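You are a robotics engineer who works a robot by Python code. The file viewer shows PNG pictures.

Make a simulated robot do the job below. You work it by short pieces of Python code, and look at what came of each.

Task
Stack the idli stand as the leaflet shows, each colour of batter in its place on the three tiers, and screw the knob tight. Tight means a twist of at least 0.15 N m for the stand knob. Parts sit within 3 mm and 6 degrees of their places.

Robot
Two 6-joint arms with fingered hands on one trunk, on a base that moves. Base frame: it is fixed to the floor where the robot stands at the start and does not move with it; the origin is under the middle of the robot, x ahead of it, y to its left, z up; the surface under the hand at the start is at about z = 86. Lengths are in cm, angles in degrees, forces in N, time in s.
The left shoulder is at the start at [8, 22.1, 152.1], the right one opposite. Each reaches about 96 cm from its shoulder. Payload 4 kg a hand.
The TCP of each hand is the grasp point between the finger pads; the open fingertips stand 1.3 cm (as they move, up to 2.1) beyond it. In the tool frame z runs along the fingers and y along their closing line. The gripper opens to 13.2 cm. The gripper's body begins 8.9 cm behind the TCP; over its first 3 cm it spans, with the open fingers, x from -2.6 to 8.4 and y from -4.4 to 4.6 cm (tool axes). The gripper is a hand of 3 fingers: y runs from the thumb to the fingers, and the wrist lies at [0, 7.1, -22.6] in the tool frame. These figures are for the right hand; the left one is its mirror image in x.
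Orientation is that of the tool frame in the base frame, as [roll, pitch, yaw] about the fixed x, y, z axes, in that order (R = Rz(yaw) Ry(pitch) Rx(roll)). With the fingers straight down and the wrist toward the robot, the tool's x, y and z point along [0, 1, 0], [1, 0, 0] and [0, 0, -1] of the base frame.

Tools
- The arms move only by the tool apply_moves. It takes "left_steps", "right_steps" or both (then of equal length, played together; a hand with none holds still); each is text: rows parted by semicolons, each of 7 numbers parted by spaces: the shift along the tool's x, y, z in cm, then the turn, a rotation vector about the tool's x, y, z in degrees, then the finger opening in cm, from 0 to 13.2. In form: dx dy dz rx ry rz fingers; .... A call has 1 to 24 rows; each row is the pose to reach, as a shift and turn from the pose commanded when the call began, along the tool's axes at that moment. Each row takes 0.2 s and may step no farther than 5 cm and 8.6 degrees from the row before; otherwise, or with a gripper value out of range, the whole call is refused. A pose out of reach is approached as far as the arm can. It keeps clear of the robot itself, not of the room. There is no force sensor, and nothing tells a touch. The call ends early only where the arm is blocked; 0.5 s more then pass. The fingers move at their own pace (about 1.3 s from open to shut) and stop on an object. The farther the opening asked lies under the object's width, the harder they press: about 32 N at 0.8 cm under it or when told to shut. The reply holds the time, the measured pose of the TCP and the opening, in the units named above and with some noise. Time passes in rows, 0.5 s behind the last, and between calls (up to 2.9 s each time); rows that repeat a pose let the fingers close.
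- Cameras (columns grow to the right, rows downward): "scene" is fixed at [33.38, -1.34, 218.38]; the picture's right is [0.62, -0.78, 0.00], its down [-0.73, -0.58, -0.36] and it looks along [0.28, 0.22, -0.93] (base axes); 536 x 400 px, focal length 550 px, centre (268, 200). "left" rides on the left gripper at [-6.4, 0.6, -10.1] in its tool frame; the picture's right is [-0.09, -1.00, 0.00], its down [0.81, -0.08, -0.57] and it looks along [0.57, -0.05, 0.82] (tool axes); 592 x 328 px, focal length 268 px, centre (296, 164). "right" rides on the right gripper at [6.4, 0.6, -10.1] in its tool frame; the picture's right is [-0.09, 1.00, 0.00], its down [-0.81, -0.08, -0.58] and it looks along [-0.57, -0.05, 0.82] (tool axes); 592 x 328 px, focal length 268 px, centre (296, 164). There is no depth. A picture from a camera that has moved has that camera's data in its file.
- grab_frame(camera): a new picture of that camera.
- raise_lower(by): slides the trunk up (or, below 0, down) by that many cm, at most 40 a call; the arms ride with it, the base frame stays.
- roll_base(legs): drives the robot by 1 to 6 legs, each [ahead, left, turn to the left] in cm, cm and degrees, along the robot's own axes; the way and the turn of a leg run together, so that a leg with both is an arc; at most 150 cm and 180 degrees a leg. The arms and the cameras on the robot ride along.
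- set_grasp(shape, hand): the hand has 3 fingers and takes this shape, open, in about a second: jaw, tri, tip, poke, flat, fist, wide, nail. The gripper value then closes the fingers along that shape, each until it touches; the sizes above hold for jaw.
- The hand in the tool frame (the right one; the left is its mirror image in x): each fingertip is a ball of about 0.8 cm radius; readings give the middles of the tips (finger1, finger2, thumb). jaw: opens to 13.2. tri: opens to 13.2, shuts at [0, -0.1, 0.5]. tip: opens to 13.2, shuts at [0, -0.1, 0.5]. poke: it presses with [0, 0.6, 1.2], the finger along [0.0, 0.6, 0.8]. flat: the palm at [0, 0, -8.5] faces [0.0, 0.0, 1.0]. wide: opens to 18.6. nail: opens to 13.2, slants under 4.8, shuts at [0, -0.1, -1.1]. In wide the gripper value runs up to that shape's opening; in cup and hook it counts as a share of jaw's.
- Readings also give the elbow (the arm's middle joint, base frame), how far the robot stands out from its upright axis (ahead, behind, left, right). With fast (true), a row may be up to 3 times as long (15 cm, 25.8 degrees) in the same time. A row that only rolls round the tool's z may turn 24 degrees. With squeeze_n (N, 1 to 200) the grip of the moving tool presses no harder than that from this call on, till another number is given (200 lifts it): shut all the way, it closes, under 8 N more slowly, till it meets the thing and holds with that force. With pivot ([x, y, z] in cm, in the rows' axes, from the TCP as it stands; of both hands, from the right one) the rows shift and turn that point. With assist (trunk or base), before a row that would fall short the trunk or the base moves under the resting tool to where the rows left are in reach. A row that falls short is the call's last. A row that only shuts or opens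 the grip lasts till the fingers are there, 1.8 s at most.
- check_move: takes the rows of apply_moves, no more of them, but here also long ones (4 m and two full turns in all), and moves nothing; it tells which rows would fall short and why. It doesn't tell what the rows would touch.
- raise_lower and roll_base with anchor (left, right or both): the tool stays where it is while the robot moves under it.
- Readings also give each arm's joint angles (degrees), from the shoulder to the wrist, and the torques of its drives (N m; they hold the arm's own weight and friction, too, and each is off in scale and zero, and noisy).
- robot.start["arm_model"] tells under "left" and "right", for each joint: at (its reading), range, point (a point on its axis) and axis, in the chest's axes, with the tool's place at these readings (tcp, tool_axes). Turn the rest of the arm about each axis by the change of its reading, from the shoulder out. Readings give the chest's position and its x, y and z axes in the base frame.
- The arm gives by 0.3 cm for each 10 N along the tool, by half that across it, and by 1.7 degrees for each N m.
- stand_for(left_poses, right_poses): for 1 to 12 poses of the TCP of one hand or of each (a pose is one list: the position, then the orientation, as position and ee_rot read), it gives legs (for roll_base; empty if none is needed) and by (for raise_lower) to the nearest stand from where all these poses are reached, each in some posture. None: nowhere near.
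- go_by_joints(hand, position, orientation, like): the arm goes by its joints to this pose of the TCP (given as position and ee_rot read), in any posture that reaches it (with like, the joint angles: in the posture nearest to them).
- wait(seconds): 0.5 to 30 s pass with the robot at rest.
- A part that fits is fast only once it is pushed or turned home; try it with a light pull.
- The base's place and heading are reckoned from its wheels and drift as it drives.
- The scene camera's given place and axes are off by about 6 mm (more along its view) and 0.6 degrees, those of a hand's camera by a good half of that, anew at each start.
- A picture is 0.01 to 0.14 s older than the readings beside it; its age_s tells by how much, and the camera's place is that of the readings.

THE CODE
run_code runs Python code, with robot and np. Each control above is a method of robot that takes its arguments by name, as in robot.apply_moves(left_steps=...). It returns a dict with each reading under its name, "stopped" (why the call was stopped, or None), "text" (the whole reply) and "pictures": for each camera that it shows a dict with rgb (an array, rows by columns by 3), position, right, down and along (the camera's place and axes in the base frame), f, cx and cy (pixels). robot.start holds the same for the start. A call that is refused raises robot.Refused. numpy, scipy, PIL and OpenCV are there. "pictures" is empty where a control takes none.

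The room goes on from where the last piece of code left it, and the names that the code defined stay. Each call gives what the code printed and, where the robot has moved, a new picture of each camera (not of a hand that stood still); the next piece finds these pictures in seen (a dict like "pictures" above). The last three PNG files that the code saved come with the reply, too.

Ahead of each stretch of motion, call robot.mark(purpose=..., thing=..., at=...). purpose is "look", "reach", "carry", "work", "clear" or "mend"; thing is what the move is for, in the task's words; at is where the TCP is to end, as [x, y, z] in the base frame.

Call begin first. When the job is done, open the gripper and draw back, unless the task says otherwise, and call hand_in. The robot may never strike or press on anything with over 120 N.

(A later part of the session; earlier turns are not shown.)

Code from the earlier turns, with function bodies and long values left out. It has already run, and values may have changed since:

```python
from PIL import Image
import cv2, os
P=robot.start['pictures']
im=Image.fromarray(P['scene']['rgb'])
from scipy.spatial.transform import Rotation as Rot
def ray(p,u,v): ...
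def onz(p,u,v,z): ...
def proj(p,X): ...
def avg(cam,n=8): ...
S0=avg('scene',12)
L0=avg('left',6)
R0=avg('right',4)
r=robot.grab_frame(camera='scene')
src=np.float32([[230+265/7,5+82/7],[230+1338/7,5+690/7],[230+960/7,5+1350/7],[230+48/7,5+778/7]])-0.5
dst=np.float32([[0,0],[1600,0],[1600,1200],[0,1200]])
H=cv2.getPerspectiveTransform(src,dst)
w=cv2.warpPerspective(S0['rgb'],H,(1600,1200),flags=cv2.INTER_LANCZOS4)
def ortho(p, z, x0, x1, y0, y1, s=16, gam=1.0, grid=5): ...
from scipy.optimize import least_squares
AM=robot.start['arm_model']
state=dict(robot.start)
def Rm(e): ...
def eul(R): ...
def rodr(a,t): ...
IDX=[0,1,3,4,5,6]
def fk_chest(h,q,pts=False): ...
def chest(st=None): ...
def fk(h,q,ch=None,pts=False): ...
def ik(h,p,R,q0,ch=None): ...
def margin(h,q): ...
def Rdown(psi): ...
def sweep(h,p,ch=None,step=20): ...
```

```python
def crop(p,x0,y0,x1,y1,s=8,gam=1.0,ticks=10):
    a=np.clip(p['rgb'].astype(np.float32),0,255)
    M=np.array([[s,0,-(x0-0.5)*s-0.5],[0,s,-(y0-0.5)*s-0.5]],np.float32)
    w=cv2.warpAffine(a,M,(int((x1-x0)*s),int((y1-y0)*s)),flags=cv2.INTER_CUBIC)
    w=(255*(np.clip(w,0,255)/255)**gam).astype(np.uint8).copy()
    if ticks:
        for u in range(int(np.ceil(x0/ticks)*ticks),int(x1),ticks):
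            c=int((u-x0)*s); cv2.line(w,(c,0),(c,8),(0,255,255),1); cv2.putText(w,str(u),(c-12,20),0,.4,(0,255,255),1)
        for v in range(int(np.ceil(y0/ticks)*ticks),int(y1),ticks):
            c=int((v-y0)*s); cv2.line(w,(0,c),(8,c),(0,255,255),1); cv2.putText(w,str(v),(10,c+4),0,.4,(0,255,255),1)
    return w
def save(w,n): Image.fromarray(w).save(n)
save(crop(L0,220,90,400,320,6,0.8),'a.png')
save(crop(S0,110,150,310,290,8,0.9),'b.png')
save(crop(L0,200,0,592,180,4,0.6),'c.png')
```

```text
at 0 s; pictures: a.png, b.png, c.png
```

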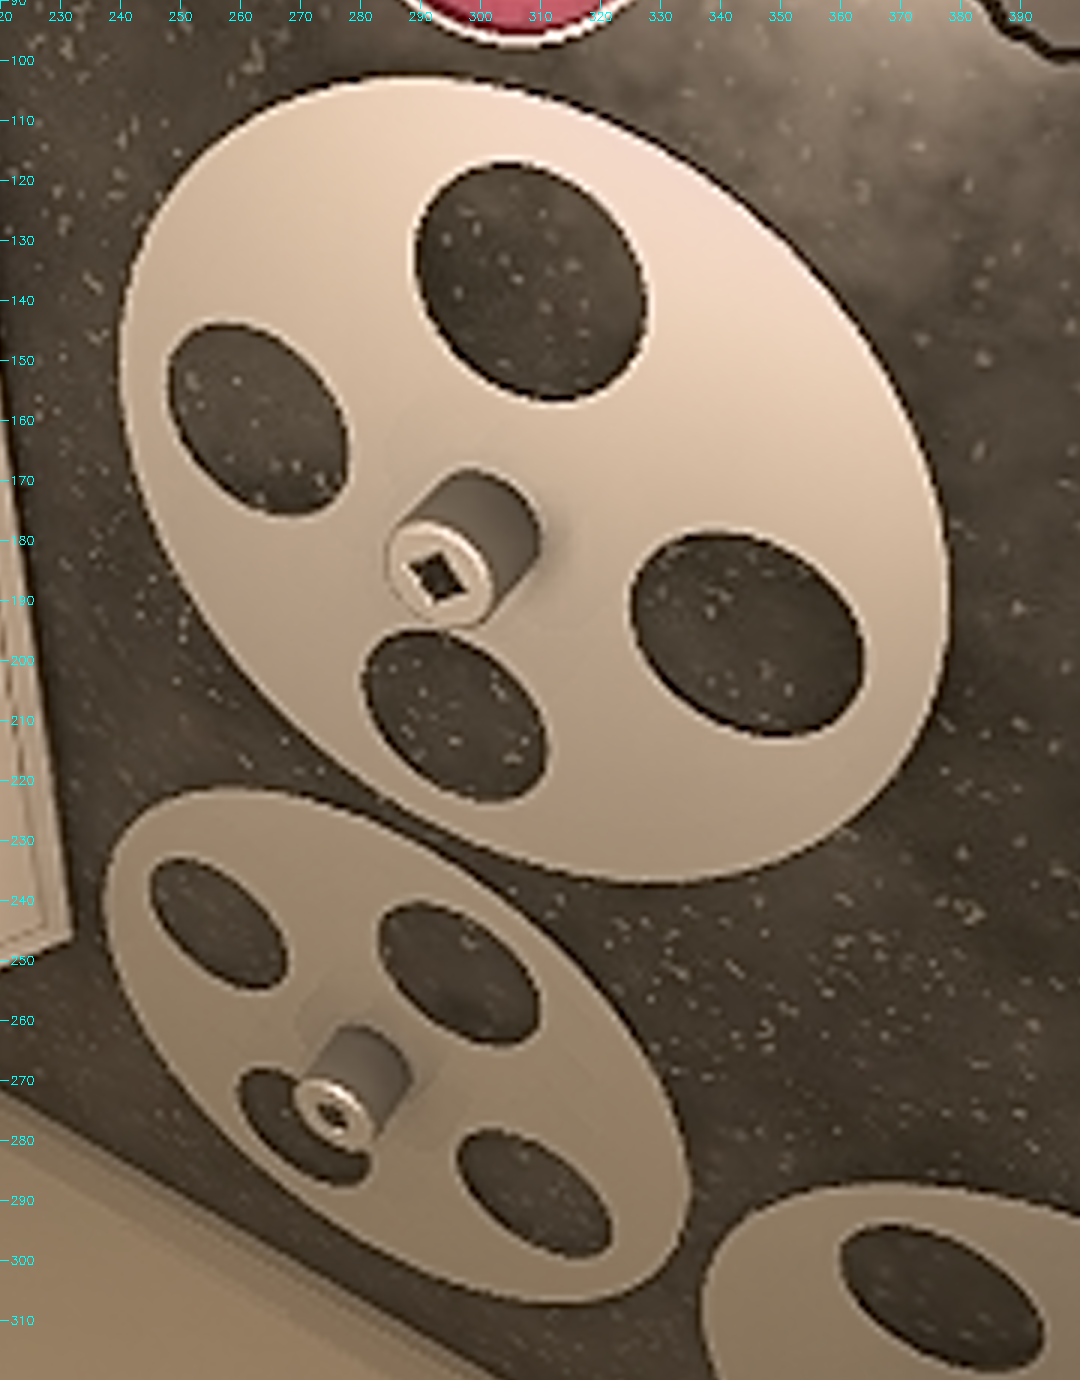

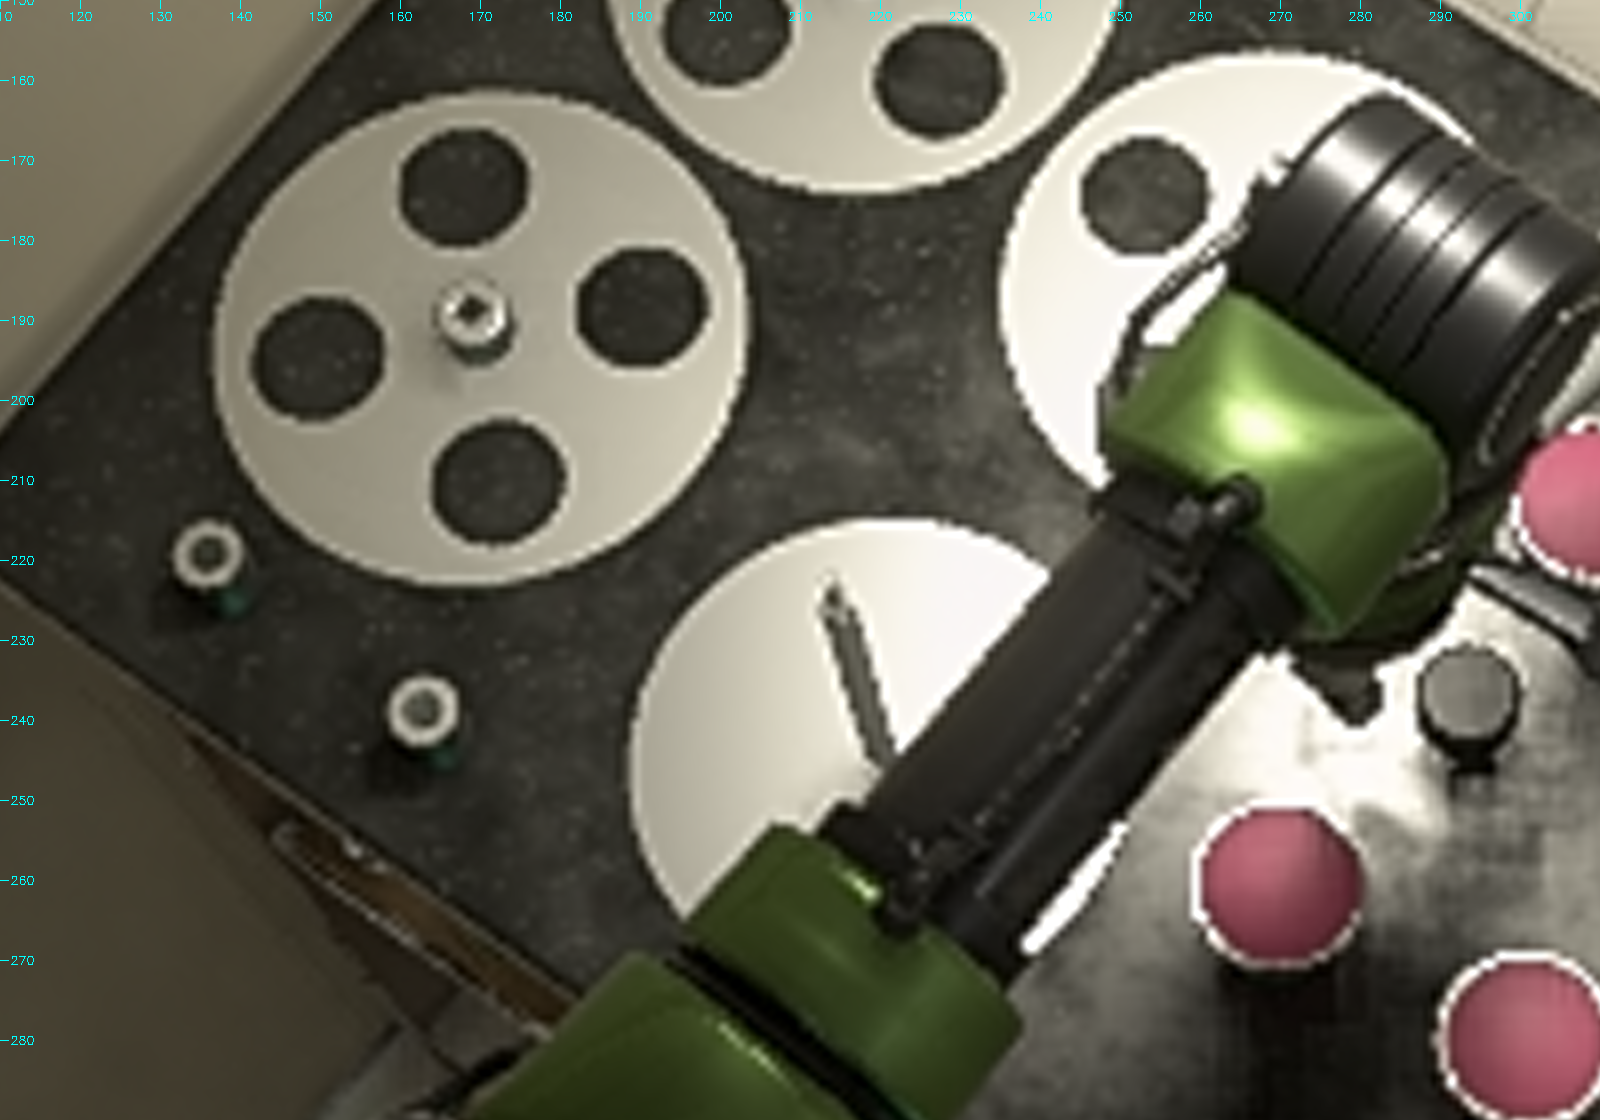

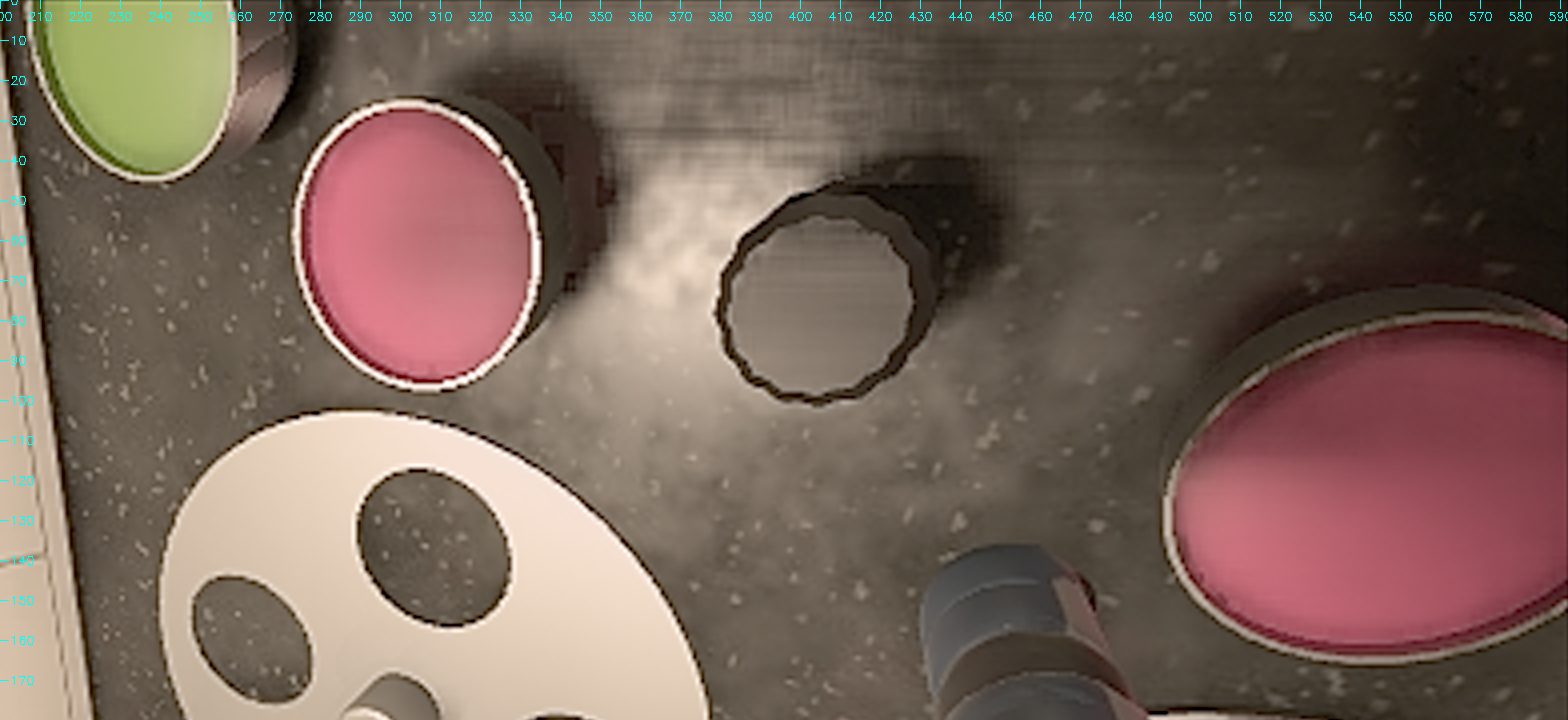

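```python
from scipy.ndimage import map_coordinates, gaussian_filter
def gray(p,ch=None):
    a=p['rgb'].astype(np.float32)
    return a.mean(2) if ch is None else a@np.array(ch,np.float32)
def circ(c,r,ang):
    return np.stack([c[0]+r*np.cos(ang),c[1]+r*np.sin(ang),np.full(len(ang),c[2])],-1)
def edge_pts(p,c,r,sign,w=3,ang=None,ch=None,minG=4,g=None):
    # sign=+1: brighter inside
    if g is None: g=gaussian_filter(gray(p,ch),0.6)
    if ang is None: ang=np.radians(np.arange(0,360,4.))
    a=proj(p,circ(c,r,ang)); t=proj(p,circ(c,r,ang+0.01))-a; o=proj(p,circ(c,r*1.02,ang))-a
    n=np.stack([t[:,1],-t[:,0]],-1); n/=np.linalg.norm(n,axis=1)[:,None]; n*=np.sign((n*o).sum(1))[:,None]
    s=np.arange(-w-1,w+1.01,0.125); out=[]
    for ai,ni in zip(a,n):
        q=ai+s[:,None]*ni
        if q[:,0].min()<1 or q[:,1].min()<1 or q[:,0].max()>g.shape[1]-1 or q[:,1].max()>g.shape[0]-1: continue
        v=map_coordinates(g,[q[:,1]-.5,q[:,0]-.5],order=1)
        d=(v[:-8]-v[8:]); d=d*sign if sign else np.abs(d)
        k=np.argmax(d)
        if d[k]<minG or k==0 or k==len(d)-1: continue
        lo,hi=max(0,k-6),min(len(d),k+7); ww=np.clip(d[lo:hi]-0.6*d[k],0,None)
        out.append(ai+ni*(s[4:-4][lo:hi]@ww/ww.sum()))
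    return np.array(out).reshape(-1,2)
def onzs(p,uv,z):
    d=np.array(p['along'])+np.outer((uv[:,0]-p['cx'])/p['f'],p['right'])+np.outer((uv[:,1]-p['cy'])/p['f'],p['down'])
    o=np.array(p['position']); return o+d*((z-o[2])/d[:,2])[:,None]
def fitc(p,c,r,sign,w=3,ang=None,ch=None,fixr=False,fs=0.03,it=3,minG=4):
    c=np.array(c,float); g=gaussian_filter(gray(p,ch),0.6)
    for k in range(it):
        uv=edge_pts(p,c,r,sign,w if k==0 else max(1.5,w/(k+1)),ang,ch,minG,g)
        X=onzs(p,uv,c[2])[:,:2]
        s=least_squares(lambda x:np.linalg.norm(X-x[:2],axis=1)-(r if fixr else x[2]),[c[0],c[1],r],loss='cauchy',f_scale=fs)
        c[:2]=s.x[:2]; r=r if fixr else s.x[2]
    good=np.abs(s.fun)<max(3*fs,0.06)
    return c,r,np.median(np.abs(s.fun)),good.sum(),uv[good]
Z=86.3
for nm,c in [('P1',(59.5,52)),('P2',(77.8,51)),('P3',(76.5,32.7))]:
    c,r,e,n,_=fitc(S0,[*c,Z],8.7,1,4,fs=0.08); print('scene',nm,c,round(r,2),round(e,3),n)
c,r,e,n,_=fitc(S0,[57,32.5,86.8],7.9,1,4,fs=0.08); print('scene base',c,r,e,n)
for nm,uv in [('P3',(297,180)),('P2',(280,268))]:
    c=onz(L0,*uv,Z); c,r,e,n,_=fitc(L0,c,8.7,1,8,fs=0.08,it=4); print('left',nm,c,round(r,2),round(e,3),n)
for uv in [(308,137),(263,160),(345,195),(296,209)]:
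    c=onz(L0,*uv,Z); c,r,e,n,_=fitc(L0,c,2.1,-1,4,fs=0.04); print('left hole',c,round(r,2),round(e,3),n)
for z in [88,88.5,89,89.5]: print('hubtop',z,onz(L0,293,186.3,z))
save(ortho(L0,Z,45,90,10,65,24,0.8),'a.png')
save(crop(R0,0,0,260,200,5,0.5),'b.png')
for z in [5,15,25,35]: print(z,[onz(R0,u,v,z) for u,v in [(35,87),(50,100),(70,104),(128,99)]])
```

```text
scene P1 [59.45 51.74 86.3 ] 8.64 0.025 90
scene P2 [77.57 50.74 86.3 ] 8.64 0.027 90
scene P3 [76.41 32.6  86.3 ] 8.72 0.046 66
scene base [56.55 32.17 86.8 ] 7.892274754581098 0.030216612426352096 63
left P3 [77.81 34.04 86.3 ] 8.5 0.014 90
left P2 [78.98 51.77 86.3 ] 8.45 0.027 90
left hole [77.63 28.89 86.3 ] 2.18 0.013 90
left hole [82.99 33.87 86.3 ] 2.16 0.012 90
left hole [72.62 34.25 86.3 ] 2.17 0.011 90
left hole [77.98 39.21 86.3 ] 2.16 0.014 90
hubtop 88 [77.88 34.23 88.  ]
hubtop 88.5 [77.64 33.77 88.5 ]
hubtop 89 [77.41 33.32 89.  ]
hubtop 89.5 [77.18 32.86 89.5 ]
5 [array([-42.39, -22.01,   5.  ]), array([-39.83, -27.64,   5.  ]), array([-32.74, -30.02,   5.  ]), array([ -8.12, -30.16,   5.  ])]
15 [array([-32.19, -19.47,  15.  ]), array([-29.88, -24.55,  15.  ]), array([-23.47, -26.7 ,  15.  ]), array([ -1.22, -26.83,  15.  ])]
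25 [array([-21.99, -16.92,  25.  ]), array([-19.92, -21.46,  25.  ]), array([-14.2 , -23.39,  25.  ]), array([  5.67, -23.5 ,  25.  ])]
35 [array([-11.79, -14.38,  35.  ]), array([ -9.97, -18.38,  35.  ]), array([ -4.93, -20.07,  35.  ]), array([ 12.57, -20.17,  35.  ])]
at 0 s; pictures: a.png, b.png
```

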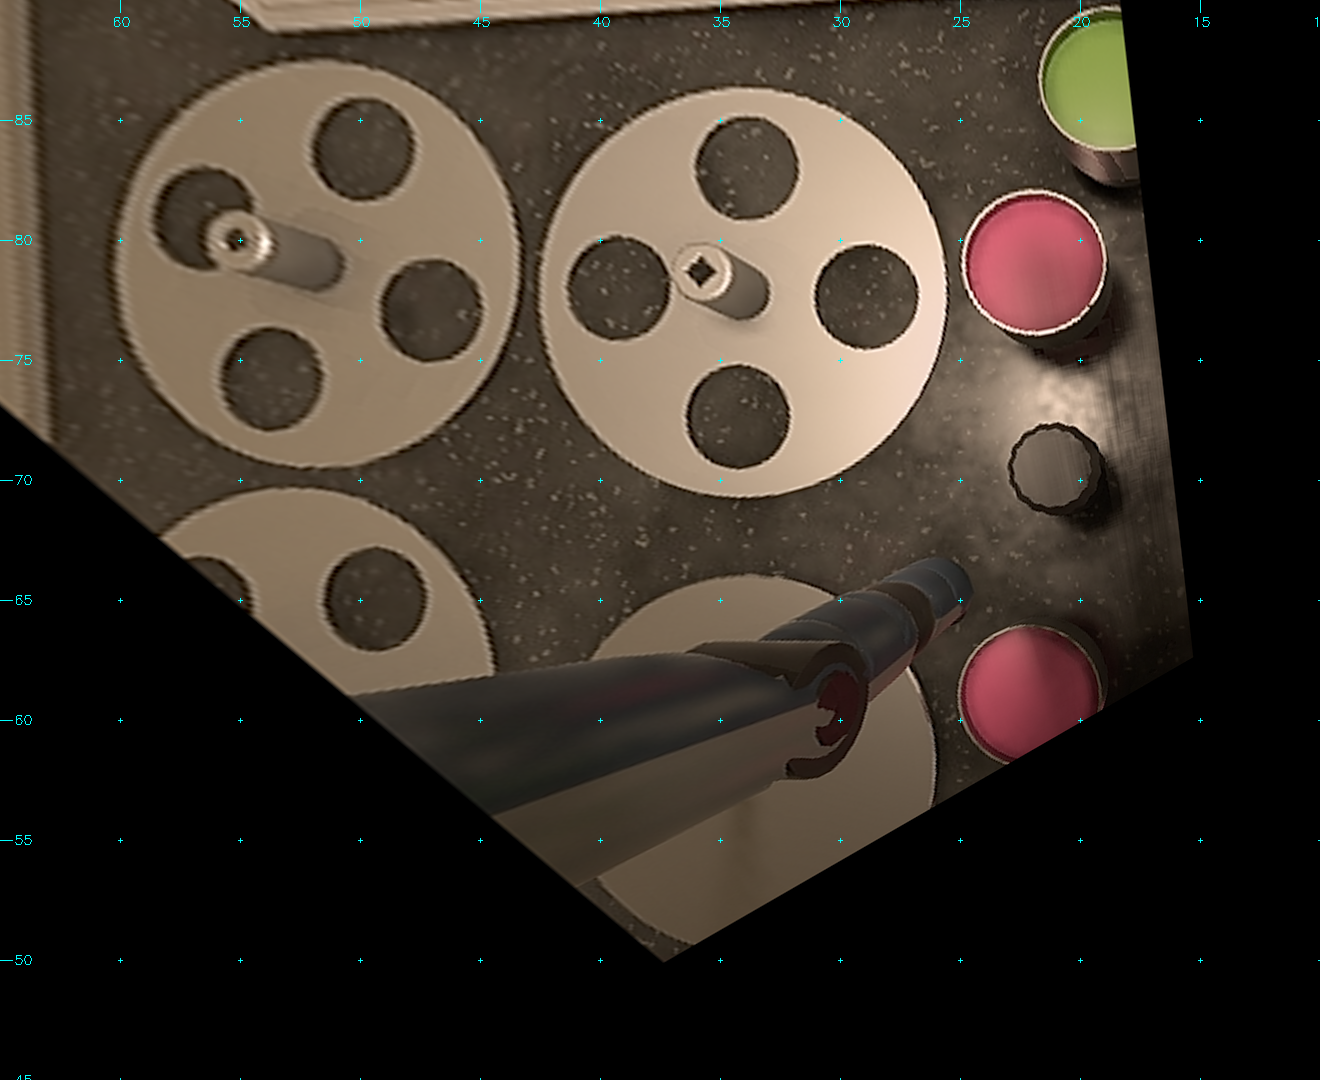

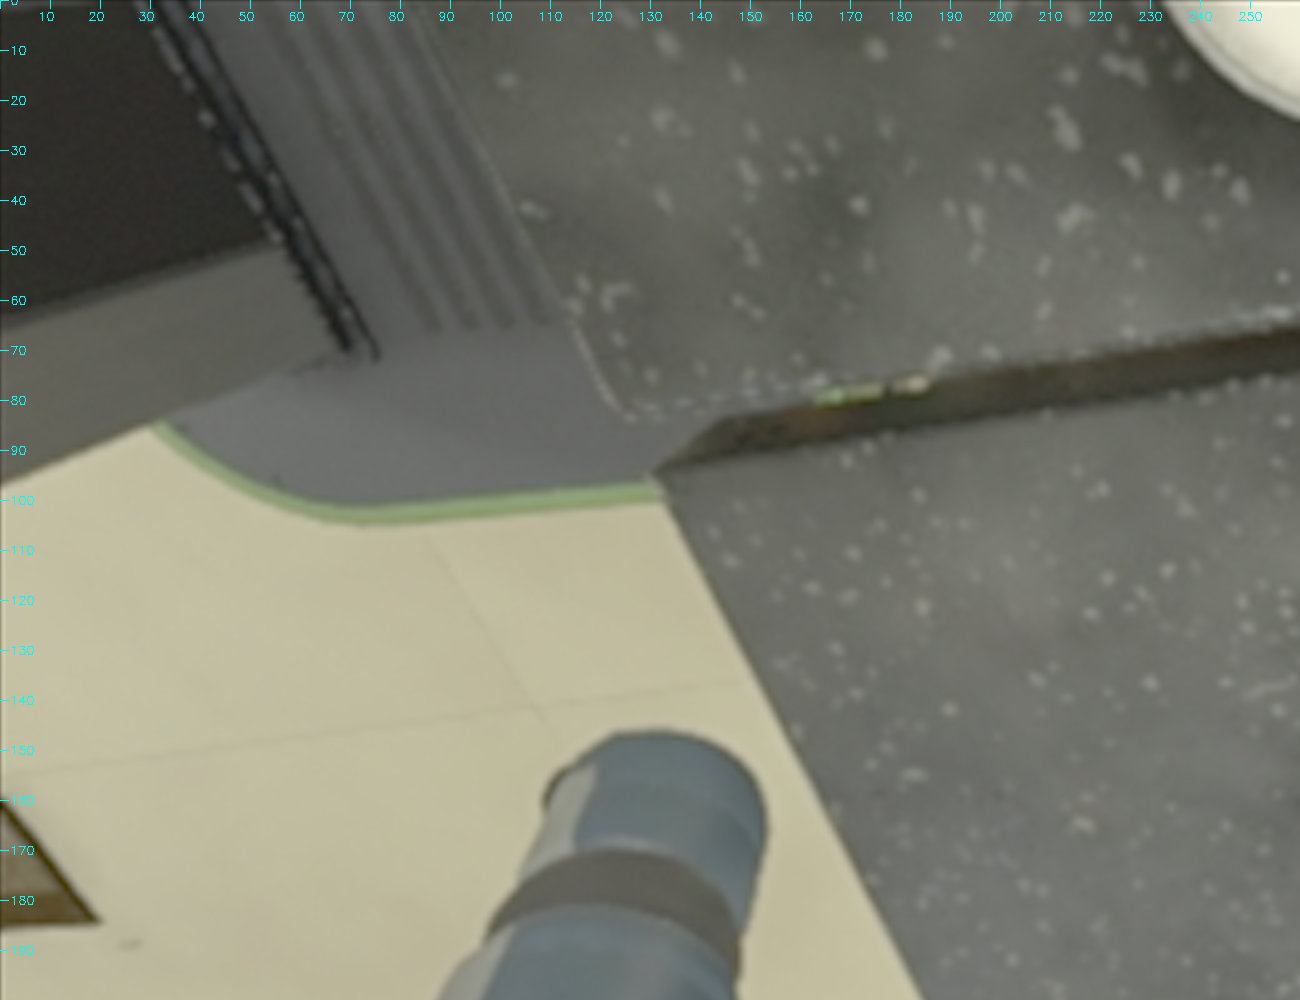

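```python
GE={}
for h in ['left','right']:
    m=AM[h]; P=np.array(m['point']); T=np.array(m['tool_axes']).T
    U,_,Vt=np.linalg.svd(T); T=U@Vt
    GE[h]=dict(w=T.T@(P[5]-np.array(m['tcp'])),S=P[1],L1=np.linalg.norm(P[3]-P[1]),L2=np.linalg.norm(P[5]-P[3]),T=T)
    print(h,GE[h]['w'],GE[h]['L1'],GE[h]['L2'])
def wrap(a): return (a+180)%360-180
def aik(h,p,R,ch=None,flip=False):
    c,C=ch or chest(); m=AM[h]; g=GE[h]; P=np.array(m['point']); A=[np.array(a,float) for a in m['axis']]
    A=[a/(np.linalg.norm(a) or 1) for a in A]
    pc=C.T@(np.array(p,float)-c); Rc=C.T@R; W=pc+Rc@g['w']
    def ang(a,u,v):
        u=u-a*(a@u); v=v-a*(a@v); return np.arctan2(a@np.cross(u,v),u@v)
    d1=ang(A[0],P[5]-P[1],W-P[1]); R1=rodr(A[0],d1)
    Wl=R1.T@(W-P[1]); D=np.linalg.norm(Wl); L1,L2=g['L1'],g['L2']
    cs=(D*D-L1*L1-L2*L2)/(2*L1*L2)
    if cs>1: return None
    d4=np.arccos(max(cs,-1))-ang(A[3],P[3]-P[1],P[5]-P[3]); R4=rodr(A[3],d4)
    d2=ang(A[1],(P[3]-P[1])+R4@(P[5]-P[3]),Wl); R2=rodr(A[1],d2)
    Rw=(R1@R2@R4).T@Rc@g['T'].T
    a7=Rw@A[6]; b=np.arccos(np.clip(a7@A[4],-1,1)); b0=ang(A[5],A[4],A[6])
    sols=[]
    for bb in (b,-b):
        d6=bb-b0; R6=rodr(A[5],d6); d5=ang(A[4],R6@A[6],a7); R5=rodr(A[4],d5)
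        R7=(R5@R6).T@Rw; d7=ang(A[6],A[5],R7@A[5])
        q=np.array(m['at'])+np.degrees([d1,d2,0,d4,d5,d6,d7]); q[4:]=wrap(q[4:]); sols.append(q)
    sols.sort(key=lambda q:q[5])
    return sols[1] if flip else sols[0]
q=aik('left',np.array([57,32.5,104]),Rdown(-120)); print(q,fk('left',q)[0])
q=aik('right',np.array([57,2.5,104]),Rdown(120)); print(q,fk('right',q)[0])
OFF=np.array([1.4,1.3,0])
cups_px={'G1':(1216,531),'W1':(1169,612),'G2':(1003,599),'P1':(928,637),'W2':(1062,696),'W3':(969,745),'G3':(1055,799),'P2':(810,782),'P3':(902,840),'W4':(977,904),'P4':(814,913),'G4':(899,956)}
cups={}
for k,(u,v) in cups_px.items():
    c=onz(S0,u/3,v/3,88.8); c,r,e,n,_=fitc(S0,c,2.75,1,2,fs=0.06); cups[k]=c+OFF; print(k,c+OFF,round(r,2),round(e,3),n)
for k,(u,v) in {'S1':(163,239),'S2':(136,219.2),'S3':(373,219.3),'knob':(293.7,236.5)}.items(): print(k,onz(S0,u,v,89)+OFF)
def chs(dx,dy,dz,hd=0):
    C=Rm([0,0,hd])@chest(robot.start)[1]; return (np.array([dx,dy,152.13+dz])+Rm([0,0,hd])@[0.59,0,0],C)
def feas(h,p,ch,tilt=0,mm=4):
    s=''
    for psi in range(-180,180,10):
        q=aik(h,p,Rdown(psi)@rodr([0,1,0],np.radians(tilt)),ch)
        s+='.' if q is None or q[3]<8 else ('#' if margin(h,q)>mm else 'x')
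        if psi%90==80: s+='|'
    return s
for st in [(10,12,-5),(10,16,-10),(10,16,-20)]:
    ch=chs(*st); print(st,'   -180      -90       0         90')
    for nm,p in [('S1',(49.5,45.5,88)),('S2',(49,53.8,88)),('P1',(60.8,52.8,88)),('P2',(79,51.8,88)),('P3',(77.8,34,88)),('postlo',(58,33.5,93)),('posthi',(58,33.5,108)),('knob',(70,20.5,88))]:
        print(' L %-7s'%nm,feas('left',p,ch))
    for nm,p in [('postlo',(58,33.5,92)),('posthi',(58,33.5,105))]+[(k,cups[k]) for k in ['G1','W1','G2','W2','P1','W3','P2','G4']]:
        print(' R %-7s'%nm,feas('right',p,ch), ' L',feas('left',p,ch))
```

```text
left [  0.     7.07 -22.56] 37.69262792642615 34.41054780150993
right [ -0.     7.08 -22.56] 37.689304848988655 34.410637890047894
[   5.51   13.93    0.     99.12  -31.58  -87.51 -131.44] [ 57.01  32.5  104.  ]
[ -34.13   28.03    0.     77.89  -41.53 -104.76  -97.32] [ 57.    2.5 104. ]
G1 [101.     7.44  88.8 ] 2.69 0.028 83
W1 [92.23  6.36 88.8 ] 2.6 0.03 89
G2 [84.6  18.08 88.8 ] 2.77 0.031 90
P1 [77.87 20.82 88.8 ] 2.75 0.051 72
W2 [80.7   9.19 88.8 ] 2.71 0.03 86
W3 [72.49 12.73 88.8 ] 2.75 0.028 90
G3 [73.1  4.6 88.8] 2.78 0.039 89
P2 [62.13 21.   88.8 ] 2.83 0.051 65
P3 [62.87 12.21 88.8 ] 2.78 0.031 90
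W4 [62.46  4.47 88.8 ] 2.73 0.026 90
P4 [53.86 14.1  88.8 ] 2.76 0.02 90
G4 [55.38  6.84 88.8 ] 2.75 0.031 90
S1 [49.91 44.89 89.  ]
S2 [49.55 53.63 89.  ]
S3 [86.21  7.37 89.  ]
knob [70.38 20.12 89.  ]
(10, 12, -5)    -180      -90       0         90
 L S1      ##x######|####xxxxx|xxxxxxxxx|x########|
 L S2      ###xx####|#####xxxx|xxxxxxxxx|xx#######|
 L P1      ##xx#####|#####xxxx|xxxxxxxxx|x########|
 L P2      #xx######|#........|.........|....#####|
 L P3      x########|##.......|........#|#########|
 L postlo  x########|#xxxxxxxx|xxxxxxxxx|########x|
 L posthi  xx#####xx|xxxxxxxxx|xxxxxxxxx|xxx#####x|
 L knob    #########|###xxxxxx|xxxx#####|#######xx|
 R postlo  ####xx###|#########|#........|.########|  L x########|#xxxxxxxx|xxxxxxxxx|########x|
 R posthi  ####xx###|######xxx|xxxxxxxxx|xxxxx####|  L xx#####xx|xxxxxxxxx|xxxxxxxxx|xx######x|
 R G1      .........|.........|.........|.........|  L .........|.........|.........|.........|
 R W1      .........|.........|.........|.........|  L .........|.........|.........|.........|
 R G2      .........|.........|.........|.........|  L ##.......|.........|.........|.....##xx|
 R W2      #xx#####.|.........|.........|.....####|  L ###......|.........|.........|...####x#|
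 R P1      ###x####.|.........|.........|........#|  L #########|.........|........#|#######xx|
 R W3      ##xx#####|#####....|.........|#########|  L #########|##.......|....#####|#######x#|
 R P2      ###xx####|########x|xxxxxxxxx|#########|  L #########|#xxxxxxxx|xxxxxx###|#######xx|
 R G4      ##xx#####|####xxxxx|xxxxxxxxx|x########|  L ########x|xxxxxxxxx|xxxx#####|#####xx##|
(10, 16, -10)    -180      -90       0         90
 L S1      #xx######|##xxxxxxx|xxxxxxxxx|xx#######|
 L S2      ##xx#####|###xxxxxx|xxxxxxxxx|xxx######|
 L P1      #xx######|###xxxxxx|xxxxxxxxx|xx#######|
 L P2      #xx######|###......|.........|#########|
 L P3      x########|####.....|.....####|########x|
 L postlo  x#######x|xxxxxxxxx|xxxxxxxxx|########x|
 L posthi  x###xxxxx|xxxxxxxxx|xxxxxxxxx|xxxx###xx|
 L knob    #########|#xxxxxxxx|xxxxx####|#######xx|
 R postlo  ####xx###|#######xx|xxxxxxxxx|xxx######|  L x########|xxxxxxxxx|xxxxxxxxx|########x|
 R posthi  ####xx###|####xxxxx|xxxxxxxxx|xxxxxx###|  L x####xxxx|xxxxxxxxx|xxxxxxxxx|xxx####xx|
 R G1      .........|.........|.........|.........|  L .........|.........|.........|.........|
 R W1      .........|.........|.........|.........|  L .........|.........|.........|.........|
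 R G2      ##x###...|.........|.........|........#|  L ####.....|.........|.........|...####xx|
 R W2      #xx######|##.......|.........|..#######|  L ####.....|.........|.........|..####xx#|
 R P1      ##xx#####|##.......|.........|....#####|  L #########|#........|......###|#######xx|
 R W3      #xx######|######xxx|xxxxxxxx#|#########|  L #########|##.......|...######|######xx#|
 R P2      ###xx####|#####xxxx|xxxxxxxxx|xx#######|  L ########x|xxxxxxxxx|xxxxxx###|######xx#|
 R G4      #xx######|###xxxxxx|xxxxxxxxx|xx#######|  L #######xx|xxxxxxxxx|xxxx#####|#####xx##|
(10, 16, -20)    -180      -90       0         90
 L S1      #xx######|xxxxxxxxx|xxxxxxxxx|xxxx#####|
 L S2      ##xx#####|#xxxxxxxx|xxxxxxxxx|xxxxx####|
 L P1      #xxx#####|#xxxxxxxx|xxxxxxxxx|xxxx#####|
 L P2      #xx######|####xxxx.|.....xxxx|#########|
 L P3      x########|#xxxxxxxx|xxxxxxxx#|########x|
 L postlo  x#####xxx|xxxxxxxxx|xxxxxxxxx|xxx####xx|
 L posthi  xxxxxxxxx|xxxxxxxxx|xxxxxxxxx|xxxxxxxxx|
 L knob    ########x|xxxxxxxxx|xxxxxxxx#|######xxx|
 R postlo  ####xx###|####xxxxx|xxxxxxxxx|xxxxx####|  L x#####xxx|xxxxxxxxx|xxxxxxxxx|xx######x|
 R posthi  ###xxxx##|##xxxxxxx|xxxxxxxxx|xxxxxxxx#|  L xxxxxxxxx|xxxxxxxxx|xxxxxxxxx|xxxxxxxxx|
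 R G1      .........|.........|.........|.........|  L .........|.........|.........|.........|
 R W1      #x##.....|.........|.........|........#|  L .........|.........|.........|.........|
 R G2      ##x######|#........|.........|....#####|  L #######..|.........|........#|#######xx|
 R W2      #xx######|######...|.......##|#########|  L #######..|.........|.......##|######xx#|
 R P1      ##xx#####|######...|.........|#########|  L #########|xxxxxx...|.xxxxx###|#######xx|
 R W3      #xxx#####|###xxxxxx|xxxxxxxxx|xx#######|  L ########x|xxxxxxxxx|xxxxxx###|######xx#|
 R P2      ##xxx####|###xxxxxx|xxxxxxxxx|xxxx#####|  L ######xxx|xxxxxxxxx|xxxxxxxxx|######xxx|
 R G4      #xxx#####|#xxxxxxxx|xxxxxxxxx|xxxx#####|  L #####xxxx|xxxxxxxxx|xxxxxx###|####xxx##|
at 0 s; pictures: none, as the robot has not moved
```

```python
save(ortho(S0,20,10,70,-30,75,12,0.45),'a.png')
save(crop(S0,80,220,360,400,5,0.5),'b.png')
save(crop(R0,0,0,592,328,2.5,0.7,50),'c.png')
for pos,psi in [([101,7.4,88.5],-170),([92.2,6.4,88.5],-170)]:
    print(robot.stand_for(right_poses=[pos+list(eul(Rdown(psi)))]))
```

```text
{'stopped': None, 'text': 'legs: [[15.0, 15.0, 0.0], [0.0, 0.0, 60.0]]\nby: -30.0', 'legs': [[15.0, 15.0, 0.0], [0.0, 0.0, 60.0]], 'by': -30.0, 'pictures': {}}
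{'stopped': None, 'text': 'legs: [[15.0, 0.0, 0.0], [0.0, 0.0, 30.0]]\nby: -30.0', 'legs': [[15.0, 0.0, 0.0], [0.0, 0.0, 30.0]], 'by': -30.0, 'pictures': {}}
at 0 s; pictures: scene, a.png, b.png, c.png
```

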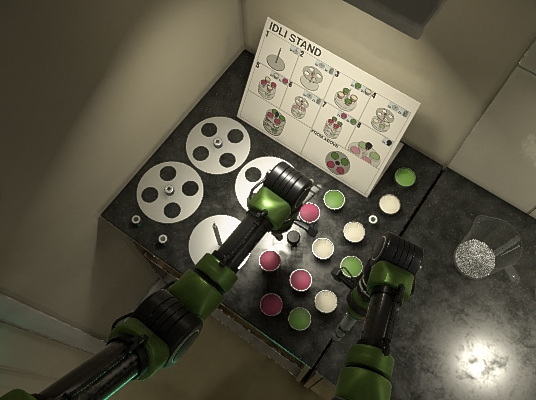

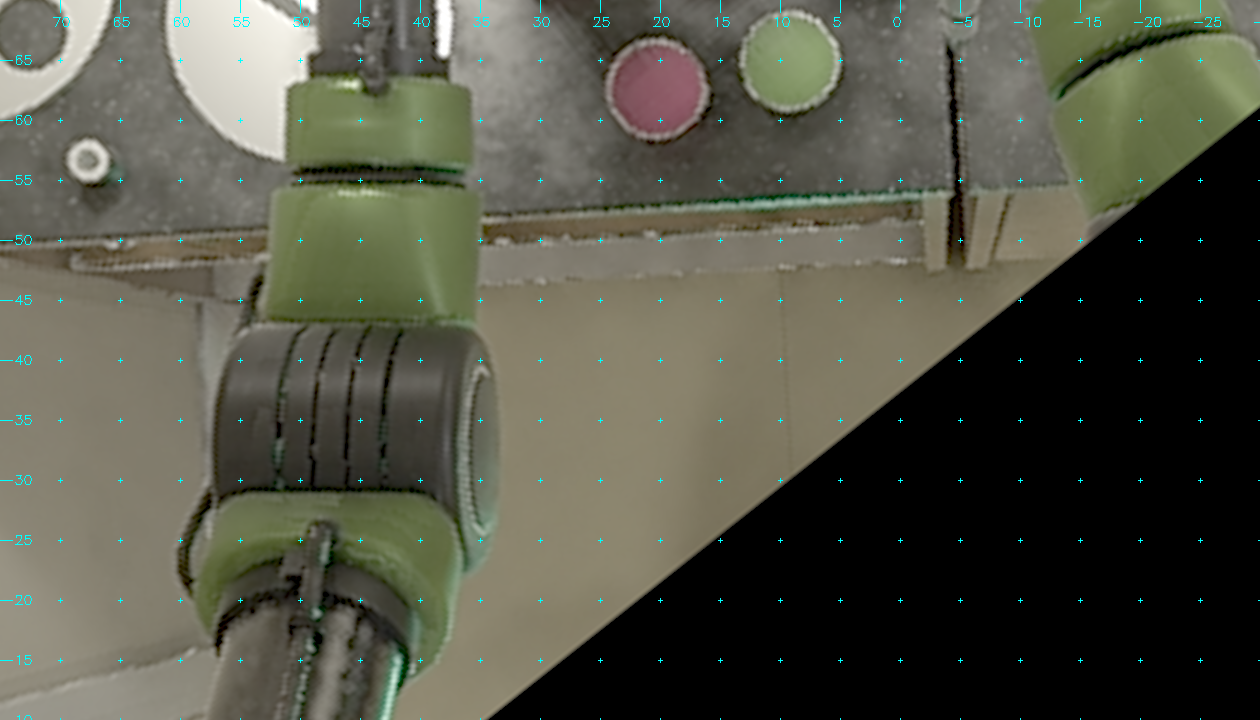

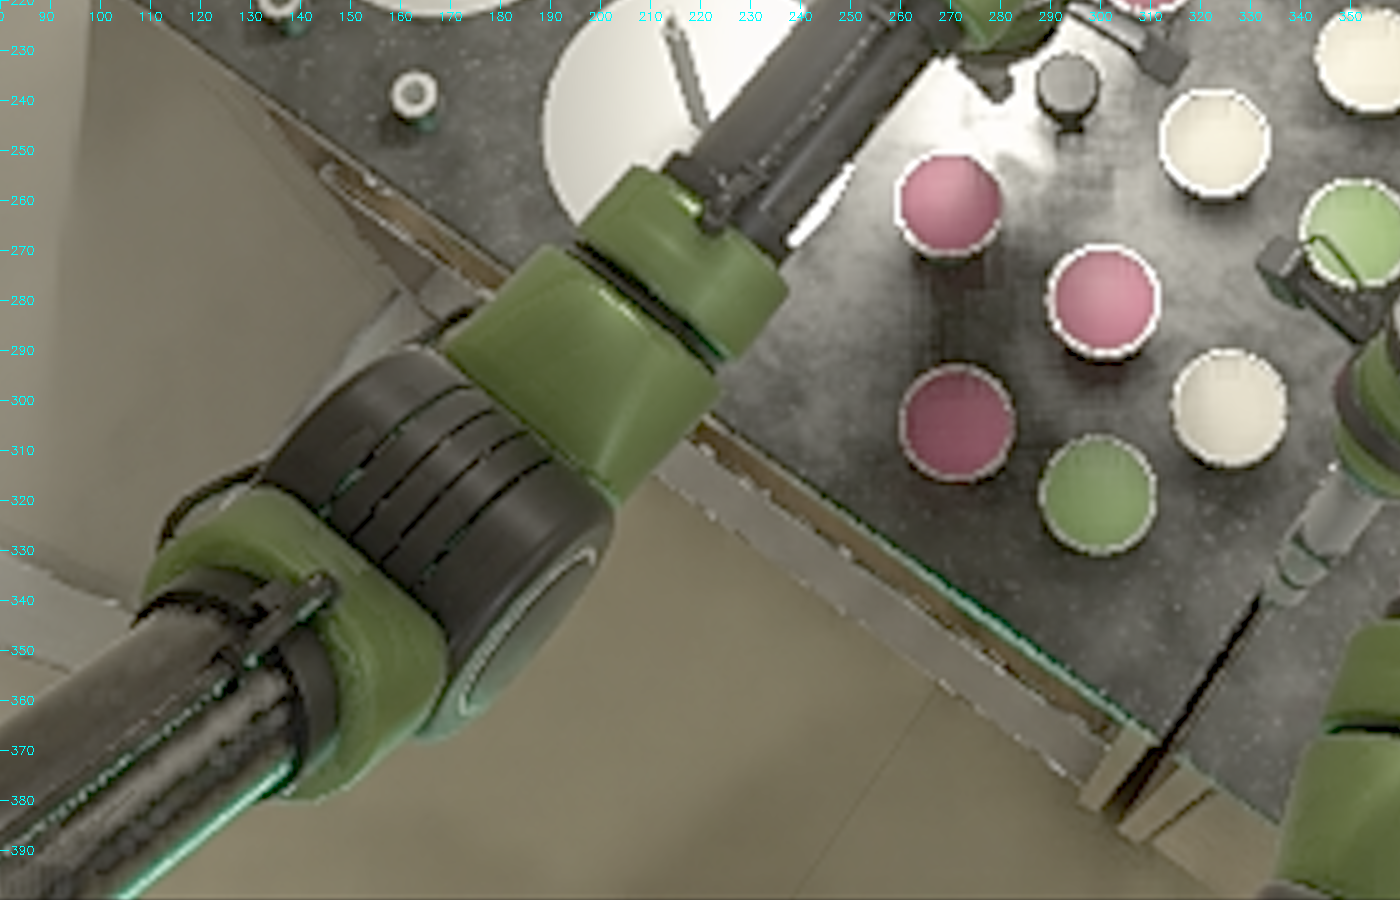

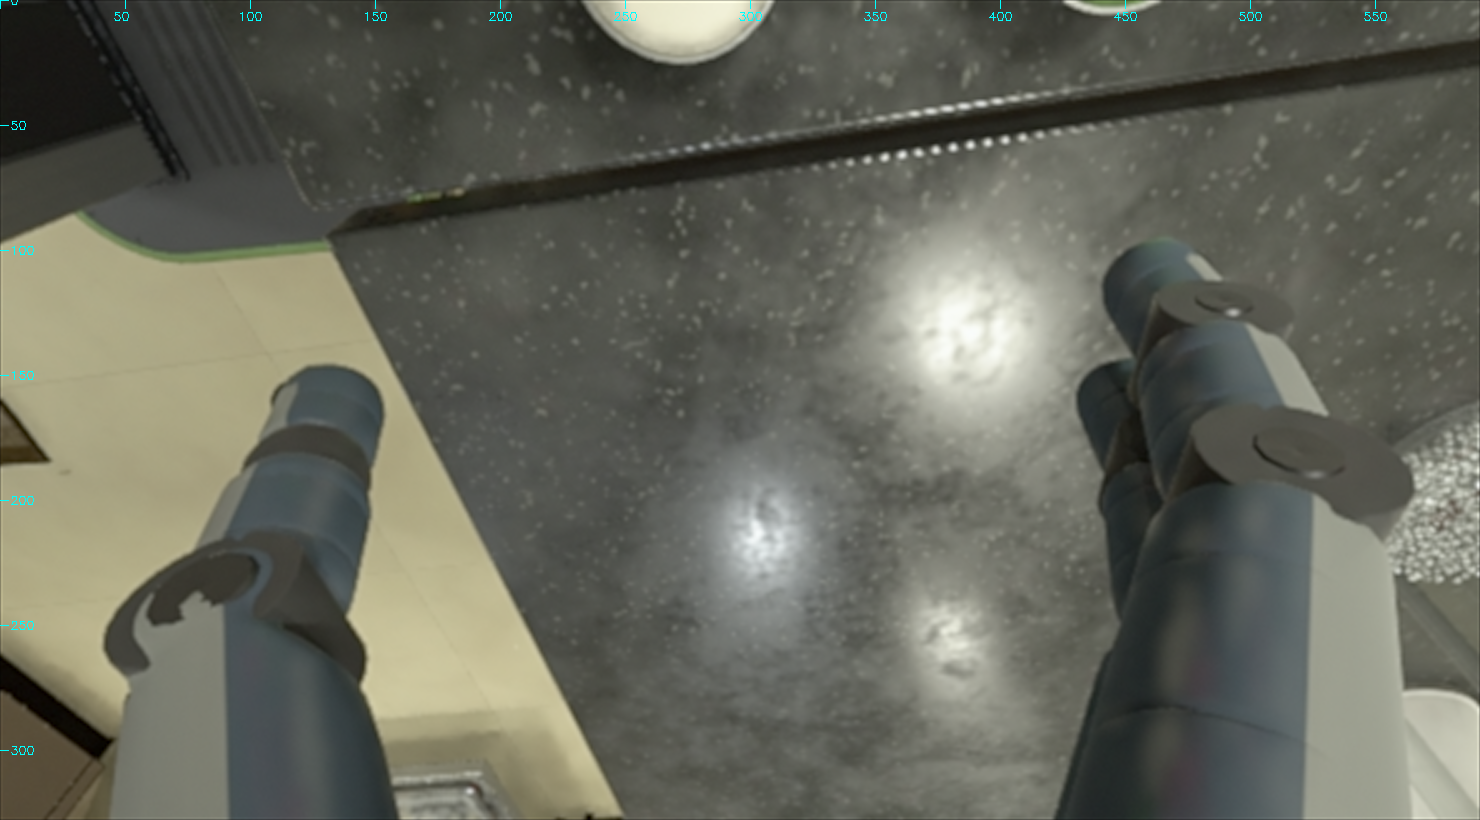

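```python
ps=np.array([np.r_[(lambda p:np.r_[p['position'],p['along']])(robot.grab_frame(camera='left')['pictures']['left'])] for i in range(6)])
print(np.round(ps,4).tolist())
for nm,uv,zs in [('TR',(421.1,103.6),[110,114,118]),('TL',(267.9,16.7),[110,114,118]),('BR',(367.1,197.9),[86]),('BL',(236.9,116.1),[86]),('backR',(404,143),[86])]:
    print(nm,[onz(S0,*uv,z)+OFF for z in zs])
for st in [(12,12,-8,15),(12,14,-5,25),(14,10,-8,25)]:
    ch=chs(*st); print(st,'   -180      -90       0         90')
    for nm,p in [('S1',(49.9,44.9,88)),('S2',(49.5,53.6,88)),('P1',(60.8,52.8,88)),('P2',(79,51.8,88)),('P3',(77.8,34,88)),('postlo',(58,33.5,93)),('posthi',(58,33.5,106)),('knob',(70,20.5,88))]:
        print(' L %-7s'%nm,feas('left',p,ch))
    for nm,p in [('postlo',(58,33.5,92)),('posthi',(58,33.5,105))]+[(k,cups[k]) for k in ['G2','W2','P1','W3','G3','P2','P3','W4','P4','G4']]:
        print(' R %-7s'%nm,feas('right',p,ch), ' L',feas('left',p,ch))
    for dz in (-15,-25):
        ch=chs(st[0],st[1],dz,st[3])
        for k in ['G1','W1']:
            print(' R',k,dz,feas('right',cups[k],ch),' tilt',feas('right',cups[k],ch,-20))
```

```text
[[68.44, 15.66, 108.25, 0.3445, 0.5727, -0.7438], [68.44, 15.66, 108.25, 0.3445, 0.5727, -0.7438], [68.44, 15.66, 108.25, 0.3445, 0.5727, -0.7438], [68.44, 15.66, 108.25, 0.3445, 0.5727, -0.7438], [68.44, 15.66, 108.25, 0.3445, 0.5727, -0.7438], [68.44, 15.66, 108.25, 0.3445, 0.5727, -0.7438]]
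TR [array([107.59,  13.37, 110.  ]), array([104.9 ,  12.87, 114.  ]), array([102.21,  12.38, 118.  ])]
TL [array([105.01,  55.68, 110.  ]), array([102.41,  53.62, 114.  ]), array([ 99.82,  51.57, 118.  ])]
BR [array([91.29, 12.06, 86.  ])]
BL [array([88.95, 53.81, 86.  ])]
backR [array([110.53,  13.33,  86.  ])]
(12, 12, -8, 15)    -180      -90       0         90
 L S1      #xx######|###xxxxxx|xxxxxxxxx|x########|
 L S2      ##xx#####|####xxxxx|xxxxxxxxx|xx#######|
 L P1      ##x######|####xxxxx|xxxxxxxxx|x########|
 L P2      #xx#####.|.........|.........|.....####|
 L P3      x########|.........|.........|.########|
 L postlo  x########|xxxxxxxxx|xxxxxxxxx|########x|
 L posthi  xx#####xx|xxxxxxxxx|xxxxxxxxx|xxx#####x|
 L knob    #########|#####....|...######|#######xx|
 R postlo  #####xx##|#######xx|xxxxxxxxx|xxxx#####|  L x########|#xxxxxxxx|xxxxxxxxx|########x|
 R posthi  ####xxx##|####xxxxx|xxxxxxxxx|xxxxxxx##|  L xx#####xx|xxxxxxxxx|xxxxxxxxx|xxx#####x|
 R G2      ##xx#####|##.......|.........|...######|  L .........|.........|.........|.........|
 R W2      #xx######|#########|....#####|#########|  L .........|.........|.........|.........|
 R P1      ##xx#####|#######..|........#|#########|  L #######..|.........|.........|.######xx|
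 R W3      ##xx#####|#####xxxx|xxxxxxxxx|x########|  L ########.|.........|......###|#######x#|
 R G3      #xx######|####xxxxx|xxxxxxxxx|#########|  L #####....|.........|.........|######xx#|
 R P2      ###xx####|######xxx|xxxxxxxxx|xxx######|  L #########|#xxxxxxxx|xxxxxx###|#######xx|
 R P3      ##xx#####|####xxxxx|xxxxxxxxx|xx#######|  L #########|#xxxxxxxx|xxxx#####|######xx#|
 R W4      #xx######|###xxxxxx|xxxxxxxxx|xx#######|  L #########|##xx#...x|xx#######|#####xx##|
 R P4      ###xx####|#####xxxx|xxxxxxxxx|xxxx#####|  L ########x|xxxxxxxxx|xxxxxx###|######xx#|
 R G4      ##xx#####|###xxxxxx|xxxxxxxxx|xxx######|  L ########x|xxxxxxxxx|xxxx#####|#####xx##|
 R G1 -15 .........|.........|.........|.........|  tilt .........|.........|.........|.....##..|
 R W1 -15 #xx######|#........|.........|...######|  tilt xx###....|.........|.......##|#########|
 R G1 -25 #x##.....|.........|.........|.........|  tilt x........|.........|.........|.########|
 R W1 -25 #xx######|###......|.........|#########|  tilt #xx####..|.........|.....xx##|#########|
(12, 14, -5, 25)    -180      -90       0         90
 L S1      #x#######|###xxxxxx|xxxxxxxxx|#########|
 L S2      ##xx#####|#####xxxx|xxxxxxxxx|x########|
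 L P1      #xx######|######xxx|xxxxxxx##|#########|
 L P2      .........|.........|.........|.........|
 L P3      x###.....|.........|.........|......###|
 L postlo  x########|#xxxxxxxx|xxxxxxxx#|########x|
 L posthi  x#######x|xxxxxxxxx|xxxxxxxxx|xx######x|
 L knob    #######..|.........|........#|#######xx|
 R postlo  #####xx##|#######xx|xxxxxxxxx|xxxx#####|  L x########|#xxxxxxxx|xxxxxxxx#|########x|
 R posthi  ####xxx##|####xxxxx|xxxxxxxxx|xxxxxxx##|  L x#######x|xxxxxxxxx|xxxxxxxxx|x#######x|
 R G2      ##x######|#####....|.........|#########|  L .........|.........|.........|.........|
 R W2      #xx######|#####xxxx|xxxxxxx##|#########|  L .........|.........|.........|.........|
 R P1      ##xx#####|#######xx|xxxxxxxx#|#########|  L .........|.........|.........|.........|
 R W3      ##x######|####xxxxx|xxxxxxxxx|#########|  L ###......|.........|.........|...####x#|
 R G3      #x#######|###xxxxxx|xxxxxxxxx|#########|  L .........|.........|.........|.........|
 R P2      ###xx####|#####xxxx|xxxxxxxxx|xxx######|  L #########|###xxxxxx|xxx######|#######xx|
 R P3      ##xx#####|####xxxxx|xxxxxxxxx|xx#######|  L #########|#........|....#####|######xx#|
 R W4      #xx######|###xxxxxx|xxxxxxxxx|x########|  L #######..|.........|......###|#####xx##|
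 R P4      ###xx####|#####xxxx|xxxxxxxxx|xxx######|  L #########|xxxxxxxxx|xxxx#####|######xx#|
 R G4      ##x######|###xxxxxx|xxxxxxxxx|xx#######|  L #########|##xxxxxxx|xx#######|#####xx##|
 R G1 -15 #x###....|.........|.........|.......##|  tilt x#.......|.........|.........|.########|
 R W1 -15 xx#######|####.....|........#|#########|  tilt xx#####..|.........|.....####|#########|
 R G1 -25 xx######.|.........|.........|....#####|  tilt xx#......|.........|........#|#########|
 R W1 -25 xx#######|##xxxxx..|....xxxxx|#########|  tilt xxx######|.........|...xxxxx#|#########|
(14, 10, -8, 25)    -180      -90       0         90
 L S1      #xx######|###xxxxxx|xxxxxxxxx|x########|
 L S2      ##xx#####|####xxxxx|xxxxxxxxx|xx#######|
 L P1      ##xx#####|#####xxxx|xxxxxxxxx|#########|
 L P2      #xx##....|.........|.........|........#|
 L P3      x#######.|.........|.........|...######|
 L postlo  xx#######|#xxxxxxxx|xxxxxxxxx|########x|
 L posthi  xx#####xx|xxxxxxxxx|xxxxxxxxx|xxx#####x|
 L knob    #########|###......|.....####|#######xx|
 R postlo  #####xx##|#######xx|xxxxxxxxx|xxxxx####|  L xx#######|#xxxxxxxx|xxxxxxxxx|#########|
 R posthi  #####xx##|####xxxxx|xxxxxxxxx|xxxxxxxx#|  L xx#####xx|xxxxxxxxx|xxxxxxxxx|xxx#####x|
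 R G2      ##xx#####|#######..|........#|#########|  L .........|.........|.........|.........|
 R W2      #xx######|####xxxxx|xxxxxxxxx|#########|  L .........|.........|.........|.........|
 R P1      ###x#####|######xxx|xxxxxxxxx|x########|  L ######...|.........|.........|..######x|
 R W3      ##xx#####|####xxxxx|xxxxxxxxx|xx#######|  L ########.|.........|........#|#######x#|
 R G3      #xx######|###xxxxxx|xxxxxxxxx|x########|  L ####.....|.........|.........|.#####xx#|
 R P2      ####xx###|#####xxxx|xxxxxxxxx|xxxx#####|  L #########|#xxxxxxxx|xxxxxx###|#######xx|
 R P3      ###x#####|####xxxxx|xxxxxxxxx|xxx######|  L #########|#xxxxxxxx|xxxx#####|######xx#|
 R W4      ##x######|###xxxxxx|xxxxxxxxx|xx#######|  L #########|###......|.########|######x##|
 R P4      ####xx###|#####xxxx|xxxxxxxxx|xxxx#####|  L ########x|xxxxxxxxx|xxxxxx###|######xx#|
 R G4      ###x#####|####xxxxx|xxxxxxxxx|xxx######|  L ########x|xxxxxxxxx|xxxx#####|#####xx##|
 R G1 -15 #x#####..|.........|.........|......###|  tilt xx#......|.........|.........|#########|
 R W1 -15 #xx######|#####....|.......##|#########|  tilt xx######.|.........|....xxx##|#########|
 R G1 -25 #xx######|.........|.........|...######|  tilt #x###....|.........|.......##|#########|
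 R W1 -25 #xx######|##xxxxxxx|xxxxxxxxx|x########|  tilt #xx######|#........|..xxxxxxx|#########|
at 0 s; pictures: none, as the robot has not moved
```

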